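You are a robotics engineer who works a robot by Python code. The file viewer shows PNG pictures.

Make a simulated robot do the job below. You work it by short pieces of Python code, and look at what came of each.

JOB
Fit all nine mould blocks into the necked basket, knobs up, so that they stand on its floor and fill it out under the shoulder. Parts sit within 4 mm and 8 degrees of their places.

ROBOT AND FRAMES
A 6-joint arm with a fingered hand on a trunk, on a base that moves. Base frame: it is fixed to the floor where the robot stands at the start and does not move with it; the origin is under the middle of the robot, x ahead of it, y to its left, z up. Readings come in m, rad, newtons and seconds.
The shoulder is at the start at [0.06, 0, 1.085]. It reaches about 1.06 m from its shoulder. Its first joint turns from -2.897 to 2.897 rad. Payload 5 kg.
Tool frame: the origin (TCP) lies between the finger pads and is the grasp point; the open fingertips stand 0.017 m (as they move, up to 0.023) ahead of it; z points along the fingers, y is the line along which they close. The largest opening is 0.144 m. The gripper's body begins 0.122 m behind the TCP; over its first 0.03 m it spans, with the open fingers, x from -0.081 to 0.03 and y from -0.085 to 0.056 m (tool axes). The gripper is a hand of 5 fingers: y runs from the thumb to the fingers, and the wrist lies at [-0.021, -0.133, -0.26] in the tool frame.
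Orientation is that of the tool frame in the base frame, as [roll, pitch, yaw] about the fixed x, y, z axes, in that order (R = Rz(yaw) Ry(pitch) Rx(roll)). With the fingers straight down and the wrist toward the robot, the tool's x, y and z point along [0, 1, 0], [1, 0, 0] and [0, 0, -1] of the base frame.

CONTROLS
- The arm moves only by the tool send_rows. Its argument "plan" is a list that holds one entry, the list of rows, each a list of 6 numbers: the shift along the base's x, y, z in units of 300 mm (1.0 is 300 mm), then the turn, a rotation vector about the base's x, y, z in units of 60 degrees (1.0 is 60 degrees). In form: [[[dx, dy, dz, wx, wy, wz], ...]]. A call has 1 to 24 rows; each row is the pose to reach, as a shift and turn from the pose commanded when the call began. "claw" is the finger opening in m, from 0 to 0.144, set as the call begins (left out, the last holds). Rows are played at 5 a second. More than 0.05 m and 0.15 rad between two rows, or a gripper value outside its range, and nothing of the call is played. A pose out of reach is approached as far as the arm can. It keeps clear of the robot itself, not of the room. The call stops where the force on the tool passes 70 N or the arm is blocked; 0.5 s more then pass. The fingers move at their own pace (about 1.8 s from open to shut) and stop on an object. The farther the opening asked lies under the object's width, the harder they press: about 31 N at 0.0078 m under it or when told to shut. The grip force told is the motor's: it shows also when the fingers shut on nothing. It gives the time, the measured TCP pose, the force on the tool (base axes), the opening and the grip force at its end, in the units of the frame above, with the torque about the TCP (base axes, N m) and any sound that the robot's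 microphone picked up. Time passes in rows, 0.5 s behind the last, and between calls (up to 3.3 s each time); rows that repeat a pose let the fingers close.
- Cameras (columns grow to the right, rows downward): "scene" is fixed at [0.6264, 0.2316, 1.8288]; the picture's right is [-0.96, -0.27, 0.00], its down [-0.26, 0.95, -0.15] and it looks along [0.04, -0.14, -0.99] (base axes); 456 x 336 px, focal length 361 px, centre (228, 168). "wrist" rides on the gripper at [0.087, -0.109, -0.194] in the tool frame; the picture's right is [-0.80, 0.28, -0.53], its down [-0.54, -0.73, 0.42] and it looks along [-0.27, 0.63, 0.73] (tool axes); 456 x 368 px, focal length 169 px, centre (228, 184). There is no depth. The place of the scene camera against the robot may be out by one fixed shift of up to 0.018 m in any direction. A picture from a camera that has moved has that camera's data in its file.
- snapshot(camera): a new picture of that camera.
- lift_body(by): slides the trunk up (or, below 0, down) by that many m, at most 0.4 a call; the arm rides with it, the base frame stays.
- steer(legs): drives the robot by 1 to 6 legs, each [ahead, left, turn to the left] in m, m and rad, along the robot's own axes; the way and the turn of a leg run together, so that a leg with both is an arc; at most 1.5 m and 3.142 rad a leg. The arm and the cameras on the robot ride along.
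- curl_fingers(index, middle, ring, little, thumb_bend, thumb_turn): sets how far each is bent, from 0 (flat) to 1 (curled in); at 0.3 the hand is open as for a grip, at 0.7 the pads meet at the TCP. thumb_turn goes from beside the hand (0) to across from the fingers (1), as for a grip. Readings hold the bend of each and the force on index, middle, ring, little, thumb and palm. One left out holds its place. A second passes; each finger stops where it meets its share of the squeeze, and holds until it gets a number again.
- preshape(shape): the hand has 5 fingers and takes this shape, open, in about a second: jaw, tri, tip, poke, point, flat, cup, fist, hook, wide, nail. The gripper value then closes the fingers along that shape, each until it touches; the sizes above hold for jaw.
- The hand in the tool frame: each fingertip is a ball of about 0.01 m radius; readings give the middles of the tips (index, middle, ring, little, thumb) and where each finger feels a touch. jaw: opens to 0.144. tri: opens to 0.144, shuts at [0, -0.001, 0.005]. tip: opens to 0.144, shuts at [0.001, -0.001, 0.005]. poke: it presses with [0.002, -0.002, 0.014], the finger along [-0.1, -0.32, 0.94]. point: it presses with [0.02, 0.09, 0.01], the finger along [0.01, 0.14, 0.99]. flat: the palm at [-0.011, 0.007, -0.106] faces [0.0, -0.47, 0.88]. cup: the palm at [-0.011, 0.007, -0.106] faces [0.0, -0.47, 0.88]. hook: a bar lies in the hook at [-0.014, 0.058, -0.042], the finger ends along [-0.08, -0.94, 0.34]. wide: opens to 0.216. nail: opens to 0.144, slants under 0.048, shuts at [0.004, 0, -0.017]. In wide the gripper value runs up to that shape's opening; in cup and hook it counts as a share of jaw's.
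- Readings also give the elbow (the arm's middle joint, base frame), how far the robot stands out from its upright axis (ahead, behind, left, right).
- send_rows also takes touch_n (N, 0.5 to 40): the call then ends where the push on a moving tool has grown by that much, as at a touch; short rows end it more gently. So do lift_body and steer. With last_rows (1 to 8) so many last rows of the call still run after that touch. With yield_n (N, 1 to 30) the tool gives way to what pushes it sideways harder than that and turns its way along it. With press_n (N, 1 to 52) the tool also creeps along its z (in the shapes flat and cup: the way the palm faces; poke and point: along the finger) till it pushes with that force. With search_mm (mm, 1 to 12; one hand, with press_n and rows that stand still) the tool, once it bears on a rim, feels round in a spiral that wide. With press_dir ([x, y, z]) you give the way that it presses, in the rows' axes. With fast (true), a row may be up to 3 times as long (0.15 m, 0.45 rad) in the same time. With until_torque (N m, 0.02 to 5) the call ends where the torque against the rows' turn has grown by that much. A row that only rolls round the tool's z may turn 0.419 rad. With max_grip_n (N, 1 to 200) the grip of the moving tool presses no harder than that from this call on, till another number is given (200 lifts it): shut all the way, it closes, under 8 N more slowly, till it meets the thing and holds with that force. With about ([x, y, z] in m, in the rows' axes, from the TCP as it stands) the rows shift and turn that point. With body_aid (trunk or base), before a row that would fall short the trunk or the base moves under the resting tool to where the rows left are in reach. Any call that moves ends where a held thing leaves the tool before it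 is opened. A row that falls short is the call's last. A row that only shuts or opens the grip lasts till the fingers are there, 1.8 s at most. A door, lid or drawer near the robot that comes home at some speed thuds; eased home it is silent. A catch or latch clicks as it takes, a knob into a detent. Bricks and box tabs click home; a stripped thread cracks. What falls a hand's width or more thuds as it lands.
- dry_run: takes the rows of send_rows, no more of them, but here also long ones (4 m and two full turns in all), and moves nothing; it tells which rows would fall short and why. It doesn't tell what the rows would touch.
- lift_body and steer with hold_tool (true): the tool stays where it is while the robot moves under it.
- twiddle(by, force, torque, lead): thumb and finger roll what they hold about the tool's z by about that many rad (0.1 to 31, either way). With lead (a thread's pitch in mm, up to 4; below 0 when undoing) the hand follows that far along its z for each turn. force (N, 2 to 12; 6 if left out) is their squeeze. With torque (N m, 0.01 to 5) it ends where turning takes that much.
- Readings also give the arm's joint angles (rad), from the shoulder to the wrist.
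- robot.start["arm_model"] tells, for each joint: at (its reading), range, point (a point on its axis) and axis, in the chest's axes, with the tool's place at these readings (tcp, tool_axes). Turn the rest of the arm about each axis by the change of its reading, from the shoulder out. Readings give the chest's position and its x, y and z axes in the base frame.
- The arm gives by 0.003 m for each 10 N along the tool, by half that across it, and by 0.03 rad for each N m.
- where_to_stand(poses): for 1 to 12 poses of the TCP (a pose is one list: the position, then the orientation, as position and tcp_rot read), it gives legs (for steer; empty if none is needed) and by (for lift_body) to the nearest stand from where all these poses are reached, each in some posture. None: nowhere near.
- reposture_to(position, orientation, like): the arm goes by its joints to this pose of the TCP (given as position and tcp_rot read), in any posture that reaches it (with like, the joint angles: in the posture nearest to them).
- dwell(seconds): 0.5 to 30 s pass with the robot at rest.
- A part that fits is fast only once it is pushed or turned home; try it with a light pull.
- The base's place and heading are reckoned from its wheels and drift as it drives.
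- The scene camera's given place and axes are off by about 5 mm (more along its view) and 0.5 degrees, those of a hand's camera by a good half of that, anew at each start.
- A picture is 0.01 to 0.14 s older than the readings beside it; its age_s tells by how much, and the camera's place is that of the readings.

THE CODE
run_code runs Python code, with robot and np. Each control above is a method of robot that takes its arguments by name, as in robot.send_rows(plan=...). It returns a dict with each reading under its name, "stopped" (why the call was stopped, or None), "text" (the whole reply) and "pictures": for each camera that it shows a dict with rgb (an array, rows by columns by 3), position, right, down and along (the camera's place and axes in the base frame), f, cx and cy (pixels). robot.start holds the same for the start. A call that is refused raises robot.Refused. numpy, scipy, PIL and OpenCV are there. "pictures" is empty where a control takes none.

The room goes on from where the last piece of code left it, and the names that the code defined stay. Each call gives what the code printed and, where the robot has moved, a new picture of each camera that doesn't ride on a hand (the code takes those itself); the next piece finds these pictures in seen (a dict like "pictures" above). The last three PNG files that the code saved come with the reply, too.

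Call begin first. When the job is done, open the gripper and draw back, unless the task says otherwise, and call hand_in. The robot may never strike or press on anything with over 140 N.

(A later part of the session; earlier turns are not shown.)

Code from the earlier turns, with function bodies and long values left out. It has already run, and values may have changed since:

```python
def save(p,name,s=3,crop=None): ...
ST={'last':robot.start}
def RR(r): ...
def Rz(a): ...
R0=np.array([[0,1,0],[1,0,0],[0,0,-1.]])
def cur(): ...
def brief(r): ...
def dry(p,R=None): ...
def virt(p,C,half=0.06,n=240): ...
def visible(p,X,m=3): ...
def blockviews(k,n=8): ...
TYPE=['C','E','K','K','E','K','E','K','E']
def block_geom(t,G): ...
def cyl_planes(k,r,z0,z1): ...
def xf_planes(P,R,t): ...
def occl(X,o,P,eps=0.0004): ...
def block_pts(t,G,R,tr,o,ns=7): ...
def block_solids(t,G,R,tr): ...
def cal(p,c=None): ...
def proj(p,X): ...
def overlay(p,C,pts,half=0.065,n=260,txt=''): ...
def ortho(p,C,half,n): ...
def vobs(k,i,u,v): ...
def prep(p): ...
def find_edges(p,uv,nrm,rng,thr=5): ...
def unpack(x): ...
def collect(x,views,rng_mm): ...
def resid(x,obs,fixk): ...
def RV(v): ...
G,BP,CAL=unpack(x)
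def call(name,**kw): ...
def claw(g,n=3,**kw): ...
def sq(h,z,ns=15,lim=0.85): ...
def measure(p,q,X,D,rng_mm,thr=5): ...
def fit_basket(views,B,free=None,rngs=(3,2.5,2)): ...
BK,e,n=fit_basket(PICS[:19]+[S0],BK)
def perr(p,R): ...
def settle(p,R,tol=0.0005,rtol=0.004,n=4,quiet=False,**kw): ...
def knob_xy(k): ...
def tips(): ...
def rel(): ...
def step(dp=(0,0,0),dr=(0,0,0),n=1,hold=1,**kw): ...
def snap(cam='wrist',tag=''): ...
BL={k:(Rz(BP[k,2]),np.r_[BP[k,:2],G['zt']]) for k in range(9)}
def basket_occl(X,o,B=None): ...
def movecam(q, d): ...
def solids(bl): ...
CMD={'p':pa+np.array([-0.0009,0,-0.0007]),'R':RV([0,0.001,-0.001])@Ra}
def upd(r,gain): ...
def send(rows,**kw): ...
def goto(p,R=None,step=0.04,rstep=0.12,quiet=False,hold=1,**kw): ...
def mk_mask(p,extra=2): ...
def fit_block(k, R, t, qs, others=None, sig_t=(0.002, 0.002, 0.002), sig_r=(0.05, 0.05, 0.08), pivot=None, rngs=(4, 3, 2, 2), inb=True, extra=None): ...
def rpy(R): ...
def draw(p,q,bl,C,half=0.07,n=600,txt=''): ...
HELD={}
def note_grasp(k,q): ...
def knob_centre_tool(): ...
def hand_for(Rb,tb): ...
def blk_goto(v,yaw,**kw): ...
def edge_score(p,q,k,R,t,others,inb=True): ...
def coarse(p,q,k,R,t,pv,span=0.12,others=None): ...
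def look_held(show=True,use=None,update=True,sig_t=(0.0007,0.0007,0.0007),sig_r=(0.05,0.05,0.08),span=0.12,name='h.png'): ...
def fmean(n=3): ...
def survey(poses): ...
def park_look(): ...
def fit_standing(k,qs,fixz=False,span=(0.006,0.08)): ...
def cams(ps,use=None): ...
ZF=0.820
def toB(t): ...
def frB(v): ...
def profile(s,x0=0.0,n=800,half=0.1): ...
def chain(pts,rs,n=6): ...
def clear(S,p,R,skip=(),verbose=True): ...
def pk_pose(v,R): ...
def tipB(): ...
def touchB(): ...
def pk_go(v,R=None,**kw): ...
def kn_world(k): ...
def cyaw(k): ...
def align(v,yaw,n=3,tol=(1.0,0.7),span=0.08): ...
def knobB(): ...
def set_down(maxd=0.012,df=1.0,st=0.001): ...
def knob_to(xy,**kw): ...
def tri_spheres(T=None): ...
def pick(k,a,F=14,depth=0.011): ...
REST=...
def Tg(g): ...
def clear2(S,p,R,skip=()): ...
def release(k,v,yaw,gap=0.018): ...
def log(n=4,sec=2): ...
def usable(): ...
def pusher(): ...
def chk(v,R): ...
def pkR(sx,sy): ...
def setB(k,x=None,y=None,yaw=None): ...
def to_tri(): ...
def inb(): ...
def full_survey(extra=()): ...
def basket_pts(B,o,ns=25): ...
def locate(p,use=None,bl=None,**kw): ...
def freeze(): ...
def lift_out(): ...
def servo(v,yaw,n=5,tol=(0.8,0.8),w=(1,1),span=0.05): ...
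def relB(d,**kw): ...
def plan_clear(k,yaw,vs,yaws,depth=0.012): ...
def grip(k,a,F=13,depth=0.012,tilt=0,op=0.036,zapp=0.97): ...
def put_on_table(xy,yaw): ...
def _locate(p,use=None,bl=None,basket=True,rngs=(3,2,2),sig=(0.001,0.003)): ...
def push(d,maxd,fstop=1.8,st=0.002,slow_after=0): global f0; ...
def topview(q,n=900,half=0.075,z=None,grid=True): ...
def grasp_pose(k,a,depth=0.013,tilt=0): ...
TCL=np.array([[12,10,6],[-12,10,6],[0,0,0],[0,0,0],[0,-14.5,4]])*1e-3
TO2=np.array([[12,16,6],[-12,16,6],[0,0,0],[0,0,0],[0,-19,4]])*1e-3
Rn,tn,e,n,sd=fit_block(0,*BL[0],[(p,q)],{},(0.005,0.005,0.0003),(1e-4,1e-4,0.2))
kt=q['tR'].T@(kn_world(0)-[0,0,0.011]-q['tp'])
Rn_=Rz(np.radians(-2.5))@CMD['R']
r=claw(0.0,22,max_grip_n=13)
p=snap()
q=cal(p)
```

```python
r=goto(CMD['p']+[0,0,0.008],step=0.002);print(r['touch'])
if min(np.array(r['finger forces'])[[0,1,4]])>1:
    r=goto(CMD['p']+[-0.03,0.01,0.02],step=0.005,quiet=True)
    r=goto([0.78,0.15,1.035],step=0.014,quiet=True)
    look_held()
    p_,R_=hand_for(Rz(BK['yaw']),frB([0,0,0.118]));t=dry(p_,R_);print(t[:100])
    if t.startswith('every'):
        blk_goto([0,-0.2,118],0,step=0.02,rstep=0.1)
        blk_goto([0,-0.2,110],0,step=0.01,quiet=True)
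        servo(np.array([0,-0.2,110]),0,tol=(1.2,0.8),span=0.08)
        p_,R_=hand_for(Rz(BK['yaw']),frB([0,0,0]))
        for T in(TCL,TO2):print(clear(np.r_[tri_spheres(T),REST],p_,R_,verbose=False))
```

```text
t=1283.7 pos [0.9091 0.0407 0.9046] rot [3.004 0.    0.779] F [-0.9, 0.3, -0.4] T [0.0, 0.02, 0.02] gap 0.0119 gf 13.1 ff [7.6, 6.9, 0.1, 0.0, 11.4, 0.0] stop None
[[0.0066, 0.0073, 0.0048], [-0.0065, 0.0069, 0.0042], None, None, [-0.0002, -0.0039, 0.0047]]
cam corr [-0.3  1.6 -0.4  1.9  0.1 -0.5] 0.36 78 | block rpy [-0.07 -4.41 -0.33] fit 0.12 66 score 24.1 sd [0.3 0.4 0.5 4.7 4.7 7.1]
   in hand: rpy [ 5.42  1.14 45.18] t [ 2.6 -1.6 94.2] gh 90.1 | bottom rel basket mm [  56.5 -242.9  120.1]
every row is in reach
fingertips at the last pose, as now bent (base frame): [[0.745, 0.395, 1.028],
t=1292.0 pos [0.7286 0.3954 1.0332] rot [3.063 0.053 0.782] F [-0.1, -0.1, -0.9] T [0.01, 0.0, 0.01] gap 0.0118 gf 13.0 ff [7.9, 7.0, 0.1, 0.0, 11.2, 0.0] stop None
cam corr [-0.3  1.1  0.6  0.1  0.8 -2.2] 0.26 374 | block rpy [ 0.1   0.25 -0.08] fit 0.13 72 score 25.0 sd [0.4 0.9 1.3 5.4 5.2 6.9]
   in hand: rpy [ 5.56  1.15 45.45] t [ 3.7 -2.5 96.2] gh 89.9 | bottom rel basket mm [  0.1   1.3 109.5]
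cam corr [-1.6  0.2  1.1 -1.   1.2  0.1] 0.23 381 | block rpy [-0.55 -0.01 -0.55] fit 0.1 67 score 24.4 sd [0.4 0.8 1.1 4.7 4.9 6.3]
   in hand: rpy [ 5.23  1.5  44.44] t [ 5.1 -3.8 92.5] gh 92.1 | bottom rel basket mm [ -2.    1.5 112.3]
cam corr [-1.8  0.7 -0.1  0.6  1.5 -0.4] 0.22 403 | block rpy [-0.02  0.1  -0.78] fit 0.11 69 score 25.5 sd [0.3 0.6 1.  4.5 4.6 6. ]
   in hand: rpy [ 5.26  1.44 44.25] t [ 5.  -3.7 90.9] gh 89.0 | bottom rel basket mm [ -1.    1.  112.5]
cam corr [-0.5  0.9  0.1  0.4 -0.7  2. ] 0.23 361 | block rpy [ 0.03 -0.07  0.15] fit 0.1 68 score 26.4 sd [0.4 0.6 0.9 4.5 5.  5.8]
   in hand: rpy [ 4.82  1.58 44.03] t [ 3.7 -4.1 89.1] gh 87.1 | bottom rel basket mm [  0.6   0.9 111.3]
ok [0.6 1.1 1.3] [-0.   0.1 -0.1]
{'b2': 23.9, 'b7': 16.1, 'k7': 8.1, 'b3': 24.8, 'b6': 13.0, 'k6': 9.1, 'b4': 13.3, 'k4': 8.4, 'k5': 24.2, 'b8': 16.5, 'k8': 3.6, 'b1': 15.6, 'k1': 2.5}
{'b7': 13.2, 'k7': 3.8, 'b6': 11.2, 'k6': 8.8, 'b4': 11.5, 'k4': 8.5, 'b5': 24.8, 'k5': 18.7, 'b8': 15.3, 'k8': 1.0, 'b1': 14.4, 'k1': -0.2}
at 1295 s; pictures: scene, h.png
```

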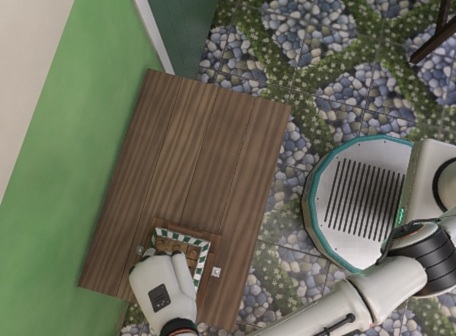

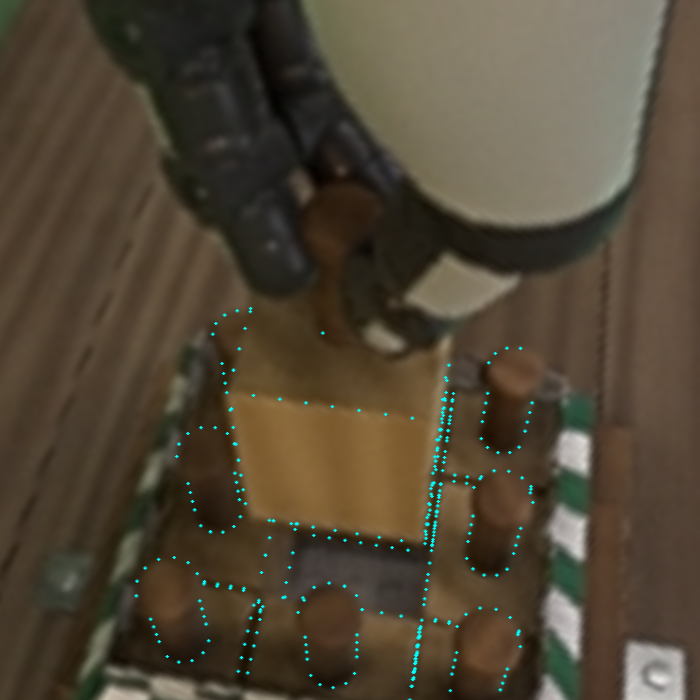

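```python
def pin(gh=0.0893,kc=(0.0,0.0032,0.0045)):
    kl=np.r_[block_geom(TYPE[HELD['k']],G)[2],gh];HELD['t']=np.array(kc)-HELD['R']@kl
_lh=look_held
def look_held(*a,**kw):
    if HELD.get('k')==0:
        pin();kw['sig_t']=(0.001,0.001,0.0002)
    return _lh(*a,**kw)
relB([-0.3,-0.6,-40])
ok=servo(np.array([0,-0.2,71]),0,tol=(0.8,0.7),n=7)
```

```text
moved [-0.3, -0.6, -40] knob [  2.5  -1.7 156.3] [-0.6, 0.3, -1.3] [8.1, 7.1, 0.0, 0.0, 11.0, 0.0] 
cam corr [-1.7  0.8  0.3  0.3 -0.4  0.6] 0.28 344 | block rpy [0.62 0.74 0.87] fit 0.22 63 score 24.6 sd [0.5 0.3 0.3 7.3 6.2 8.3]
   in hand: rpy [ 5.33  2.33 45.08] t [ 2.8 -2.4 93.4] gh 89.4 | bottom rel basket mm [ 0.6 -1.9 66.2]
cam corr [-0.9  0.8  0.1  0.6 -1.4 -0.2] 0.26 319 | block rpy [-0.41  0.12  0.38] fit 0.2 64 score 25.1 sd [0.4 0.3 0.2 7.7 5.3 7.7]
   in hand: rpy [ 5.26  2.32 45.17] t [ 1.7 -3.  93.5] gh 89.8 | bottom rel basket mm [-1.  -0.3 71.8]
cam corr [-1.4  0.8  0.3  0.5 -0.3  0.2] 0.25 338 | block rpy [-0.33  0.12 -0.04] fit 0.19 64 score 25.3 sd [0.5 0.3 0.2 7.5 6.1 7.9]
   in hand: rpy [ 5.31  2.22 45.17] t [ 3.4 -2.6 93.4] gh 89.7 | bottom rel basket mm [ 0.5 -1.2 71. ]
cam corr [-1.1  0.6  0.6  0.5 -0.7 -0.3] 0.26 326 | block rpy [ 0.15 -0.1  -0.06] fit 0.17 65 score 24.2 sd [0.4 0.3 0.2 7.1 5.1 7.7]
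   in hand: rpy [ 5.21  2.28 45.02] t [ 2.7 -3.1 93.4] gh 89.3 | bottom rel basket mm [-0.3  0.6 70.5]
ok [-0.3  0.8 -0.5] [-0.2  0.1  0.1]
at 1300 s; pictures: scene, h.png
```

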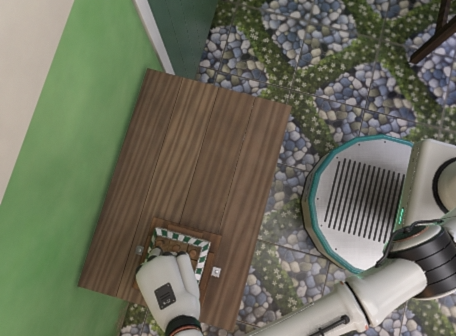

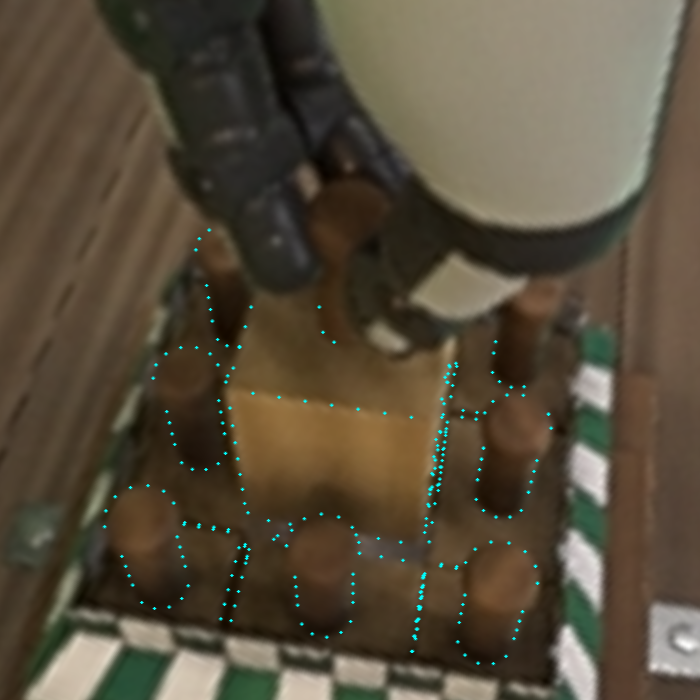

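```python
r=relB([0,-0.3,-20],step=0.002,touch_n=3)
if not r['stopped']: r=relB([0,0,-25],step=0.003,touch_n=3.5)
if not r['stopped']: r=relB([0,0,-20],step=0.002,touch_n=3.5)
if not r['stopped']:
    set_down()
    for T in(TCL,TO2):print(clear(np.r_[tri_spheres(T),REST],*cur(),verbose=False))
print(ST['last']['touch'])
p=snap();q=cal(p);save(virt(q,frB([0,0,0.07]),0.07,700),'m.png',1)
```

```text
moved [0, -0.3, -20] knob [  0.6   0.9 139.1] [0.2, -0.2, -1.1] [8.1, 7.0, 0.1, 0.0, 11.0, 0.0] 
moved [0, 0, -25] knob [  0.8   0.7 114.7] [-0.4, 0.6, -0.3] [8.1, 7.0, 0.0, 0.1, 11.0, 0.0] 
moved [0, 0, -20] knob [ 0.5  0.8 94.4] [-0.1, 1.0, -1.1] [8.3, 7.0, 0.1, 0.0, 10.9, 0.0] 
set down after 8 mm [ 0.  -0.1  2.3] knob [ 0.5  0.7 85.9] [8.5, 7.5, 0.1, 0.0, 11.5, 0.0]
{'b7': 17.6, 'k7': 8.4, 'b6': 14.8, 'k6': 9.4, 'b4': 14.9, 'k4': 8.3, 'b8': 18.5, 'k8': 4.0, 'b1': 17.9, 'k1': 3.5}
{'b7': 14.8, 'k7': 4.3, 'b6': 13.1, 'k6': 9.2, 'b4': 13.1, 'k4': 8.1, 'k5': 20.3, 'b8': 17.5, 'k8': 1.4, 'b1': 16.9, 'k1': 1.1}
[[0.0076, 0.0065, 0.0059], [-0.0057, 0.0072, 0.0048], None, None, [-0.0008, -0.005, 0.0054]]
at 1318 s; pictures: scene, m.png
```

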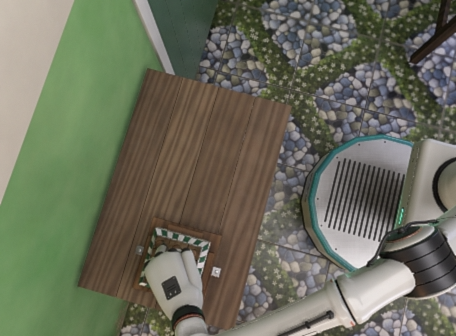

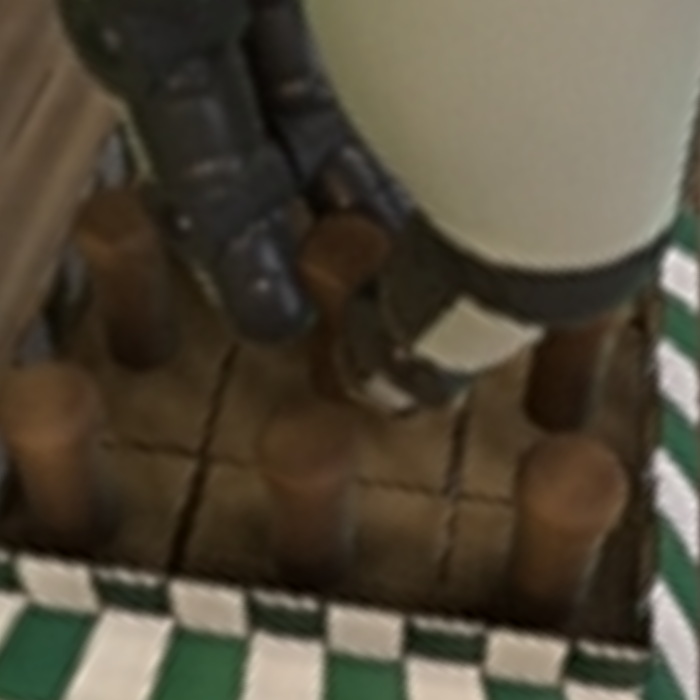

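```python
okr=release(0,(0,0),0,gap=0.013)
print(okr,ST['last']['finger forces'],ST['last']['fingertips'])
```

```text
released 0.0124 [0.6, 0.1, 0.1, 0.0, 0.1, 0.0] [-1.2, -0.4, 0.3]
True [0.1, 0.0, 0.1, 0.0, 0.0, 0.1] [[0.0122, 0.0169, 0.0064], [-0.0122, 0.016, 0.0052], [-0.0344, -0.0101, -0.0786], [-0.0517, -0.0108, -0.088], [-0.0003, -0.0184, 0.0036]]
at 1324 s; pictures: scene
```

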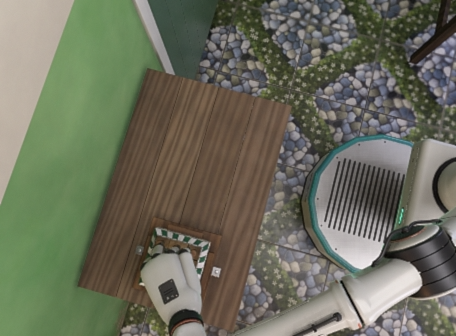

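```python
goto(np.r_[CMD['p'][:2],1.0],quiet=True);claw(0.04,4)
ps=survey([([0.76,0.33,0.985],-0.7),([0.68,0.36,0.985],-0.7),([0.78,0.33,0.985],0),([0.84,0.30,0.985],0),([0.70,0.28,0.985],0.5)]);ps.append(park_look())
qs=cams(ps,use=list(BL))
for k in(2,1,5,4,0,8,7,6,3):fit_standing(k,qs,fixz=False,span=(0,0))
b,e,n=fit_basket([qs[-1][0]],BK,['x','y','yaw'],(2,2));print('basket',np.round([b['x'],b['y'],np.degrees(b['yaw'])],4))
save(np.hstack([topview(qs[3][1]),virt(qs[4][1],frB([0,0,0.06]),0.11,900)['rgb']]),'m.png',1)
```

```text
2 K rel [49.5 49.4  0.1] yaw 0.1 fit 0.23 275 sd [0.1  0.09 0.26 5.76]
1 E rel [49.8  0.4 -1. ] yaw 0.7 fit 0.28 388 sd [0.09 0.08 0.25 4.52]
5 K rel [ 48.8 -49.3   2.1] yaw -88.3 fit 0.26 307 sd [0.15 0.14 0.38 8.94]
4 E rel [-0.8 49.  -0.5] yaw 90.3 fit 0.28 344 sd [0.07 0.08 0.27 5.04]
0 C rel [-0.1  1.4  0.4] yaw -0.2 fit 0.26 390 sd [0.06 0.07 0.25 3.6 ]
8 E rel [  1.2 -49.9  -0.1] yaw -90.0 fit 0.22 293 sd [0.07 0.08 0.27 5.25]
7 K rel [-48.3  48.6   2.4] yaw 88.5 fit 0.30 295 sd [0.07 0.1  0.32 5.62]
6 E rel [-49.5   0.3  -1.1] yaw -179.9 fit 0.21 291 sd [0.06 0.07 0.25 4.41]
3 K rel [-49.4 -49.9  -0.3] yaw 179.7 fit 0.21 239 sd [0.07 0.09 0.3  4.79]
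basket [0.7322 0.3876 0.5015]
at 1334 s; pictures: scene, m.png
```

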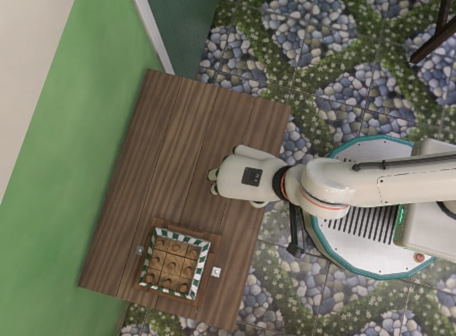

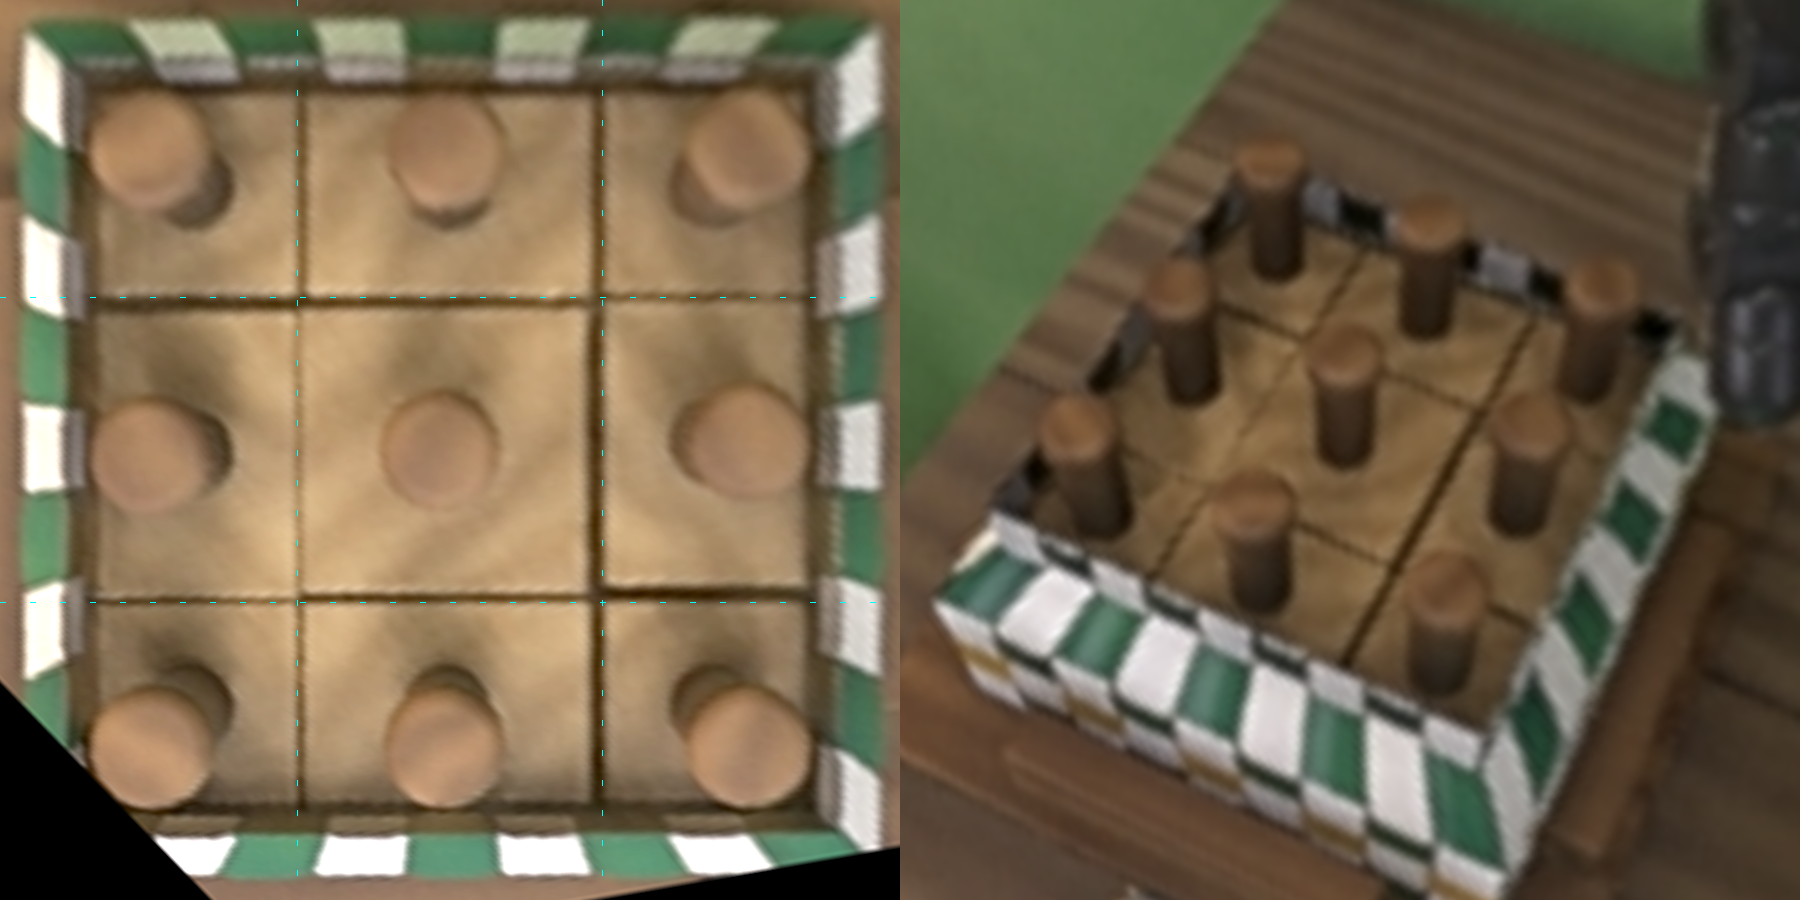

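```python
ims=[]
for k in BL:
    R,t=BL[k];BL[k]=(R,np.r_[t[:2],ZF])
goto([0.70,0.30,1.02],R0,quiet=True)
for p_,R_ in(([0.74,0.27,0.99],RV([0,-0.8,0])@R0),([0.78,0.36,0.99],Rz(0.45)@RV([0,-0.8,0])@R0)):
    o=clear2(np.r_[tri_spheres(),REST],np.array(p_),R_);t=dry(p_,R_);print(o,t[:21])
    if t.startswith('every') and min(o.values())>20:
        goto(p_,R_,rstep=0.08,step=0.02,quiet=True,hold=2);p=snap();q,dd,e,n=locate(p)
        pts=np.vstack([kn_world(k)+np.c_[0.0086*np.cos(np.linspace(0,6.28,14)),0.0086*np.sin(np.linspace(0,6.28,14)),np.zeros(14)] for k in BL])
        ims.append(overlay(q,frB([0,0,0.07]),pts,0.095,900))
save(np.hstack(ims),'m.png',1)
goto([0.66,0.22,1.06],R0,rstep=0.08,quiet=True)
goto([0.5,-0.1,1.08],R0,quiet=True)
call('preshape',shape='jaw');r=claw(0.144,10,max_grip_n=200);brief(r)
s=snap('scene');save(s,'s.png',4,(70,60,300,336))
```

```text
{'table': 150.4, 'basket': 75.6} every row is in reach
{'table': 150.4, 'basket': 65.9} would fall short: row
t=1346.6 pos [ 0.4999 -0.1014  1.081 ] rot [3.142 0.001 1.566] F [0.0, 0.2, -1.8] T [-0.01, 0.02, 0.06] gap 0.137 gf 0.1 ff [0.0, 0.1, 0.1, 0.0, 0.0, 0.0] stop None
at 1347 s; pictures: scene, m.png, s.png
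```

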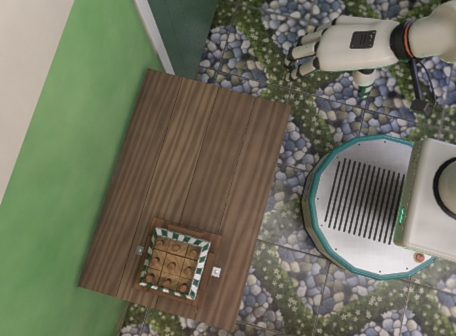

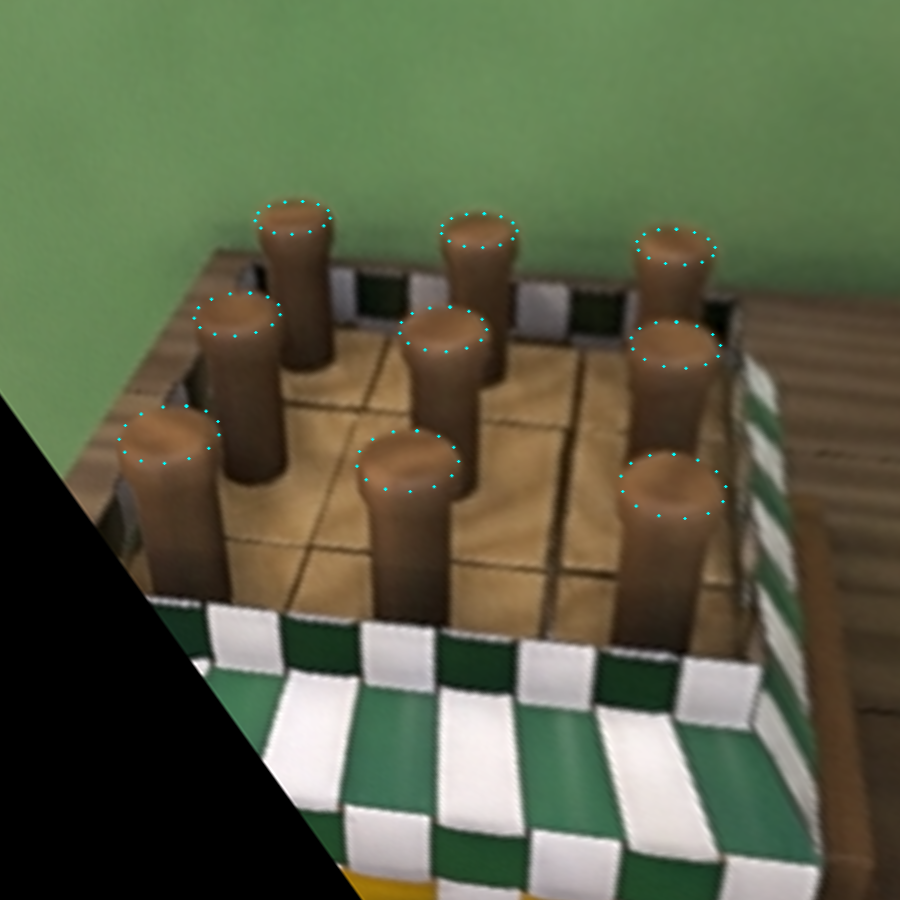

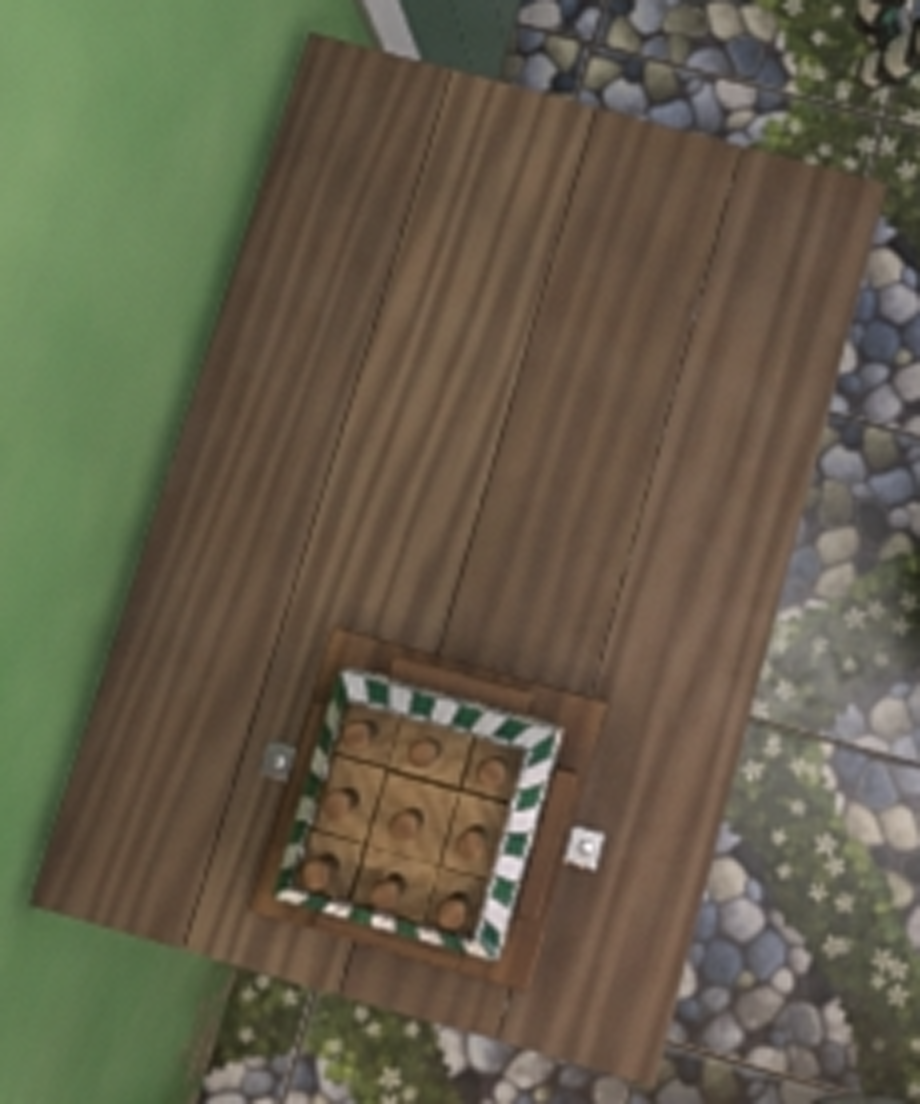

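Request:
hand_in()

```text
Handed in.
```

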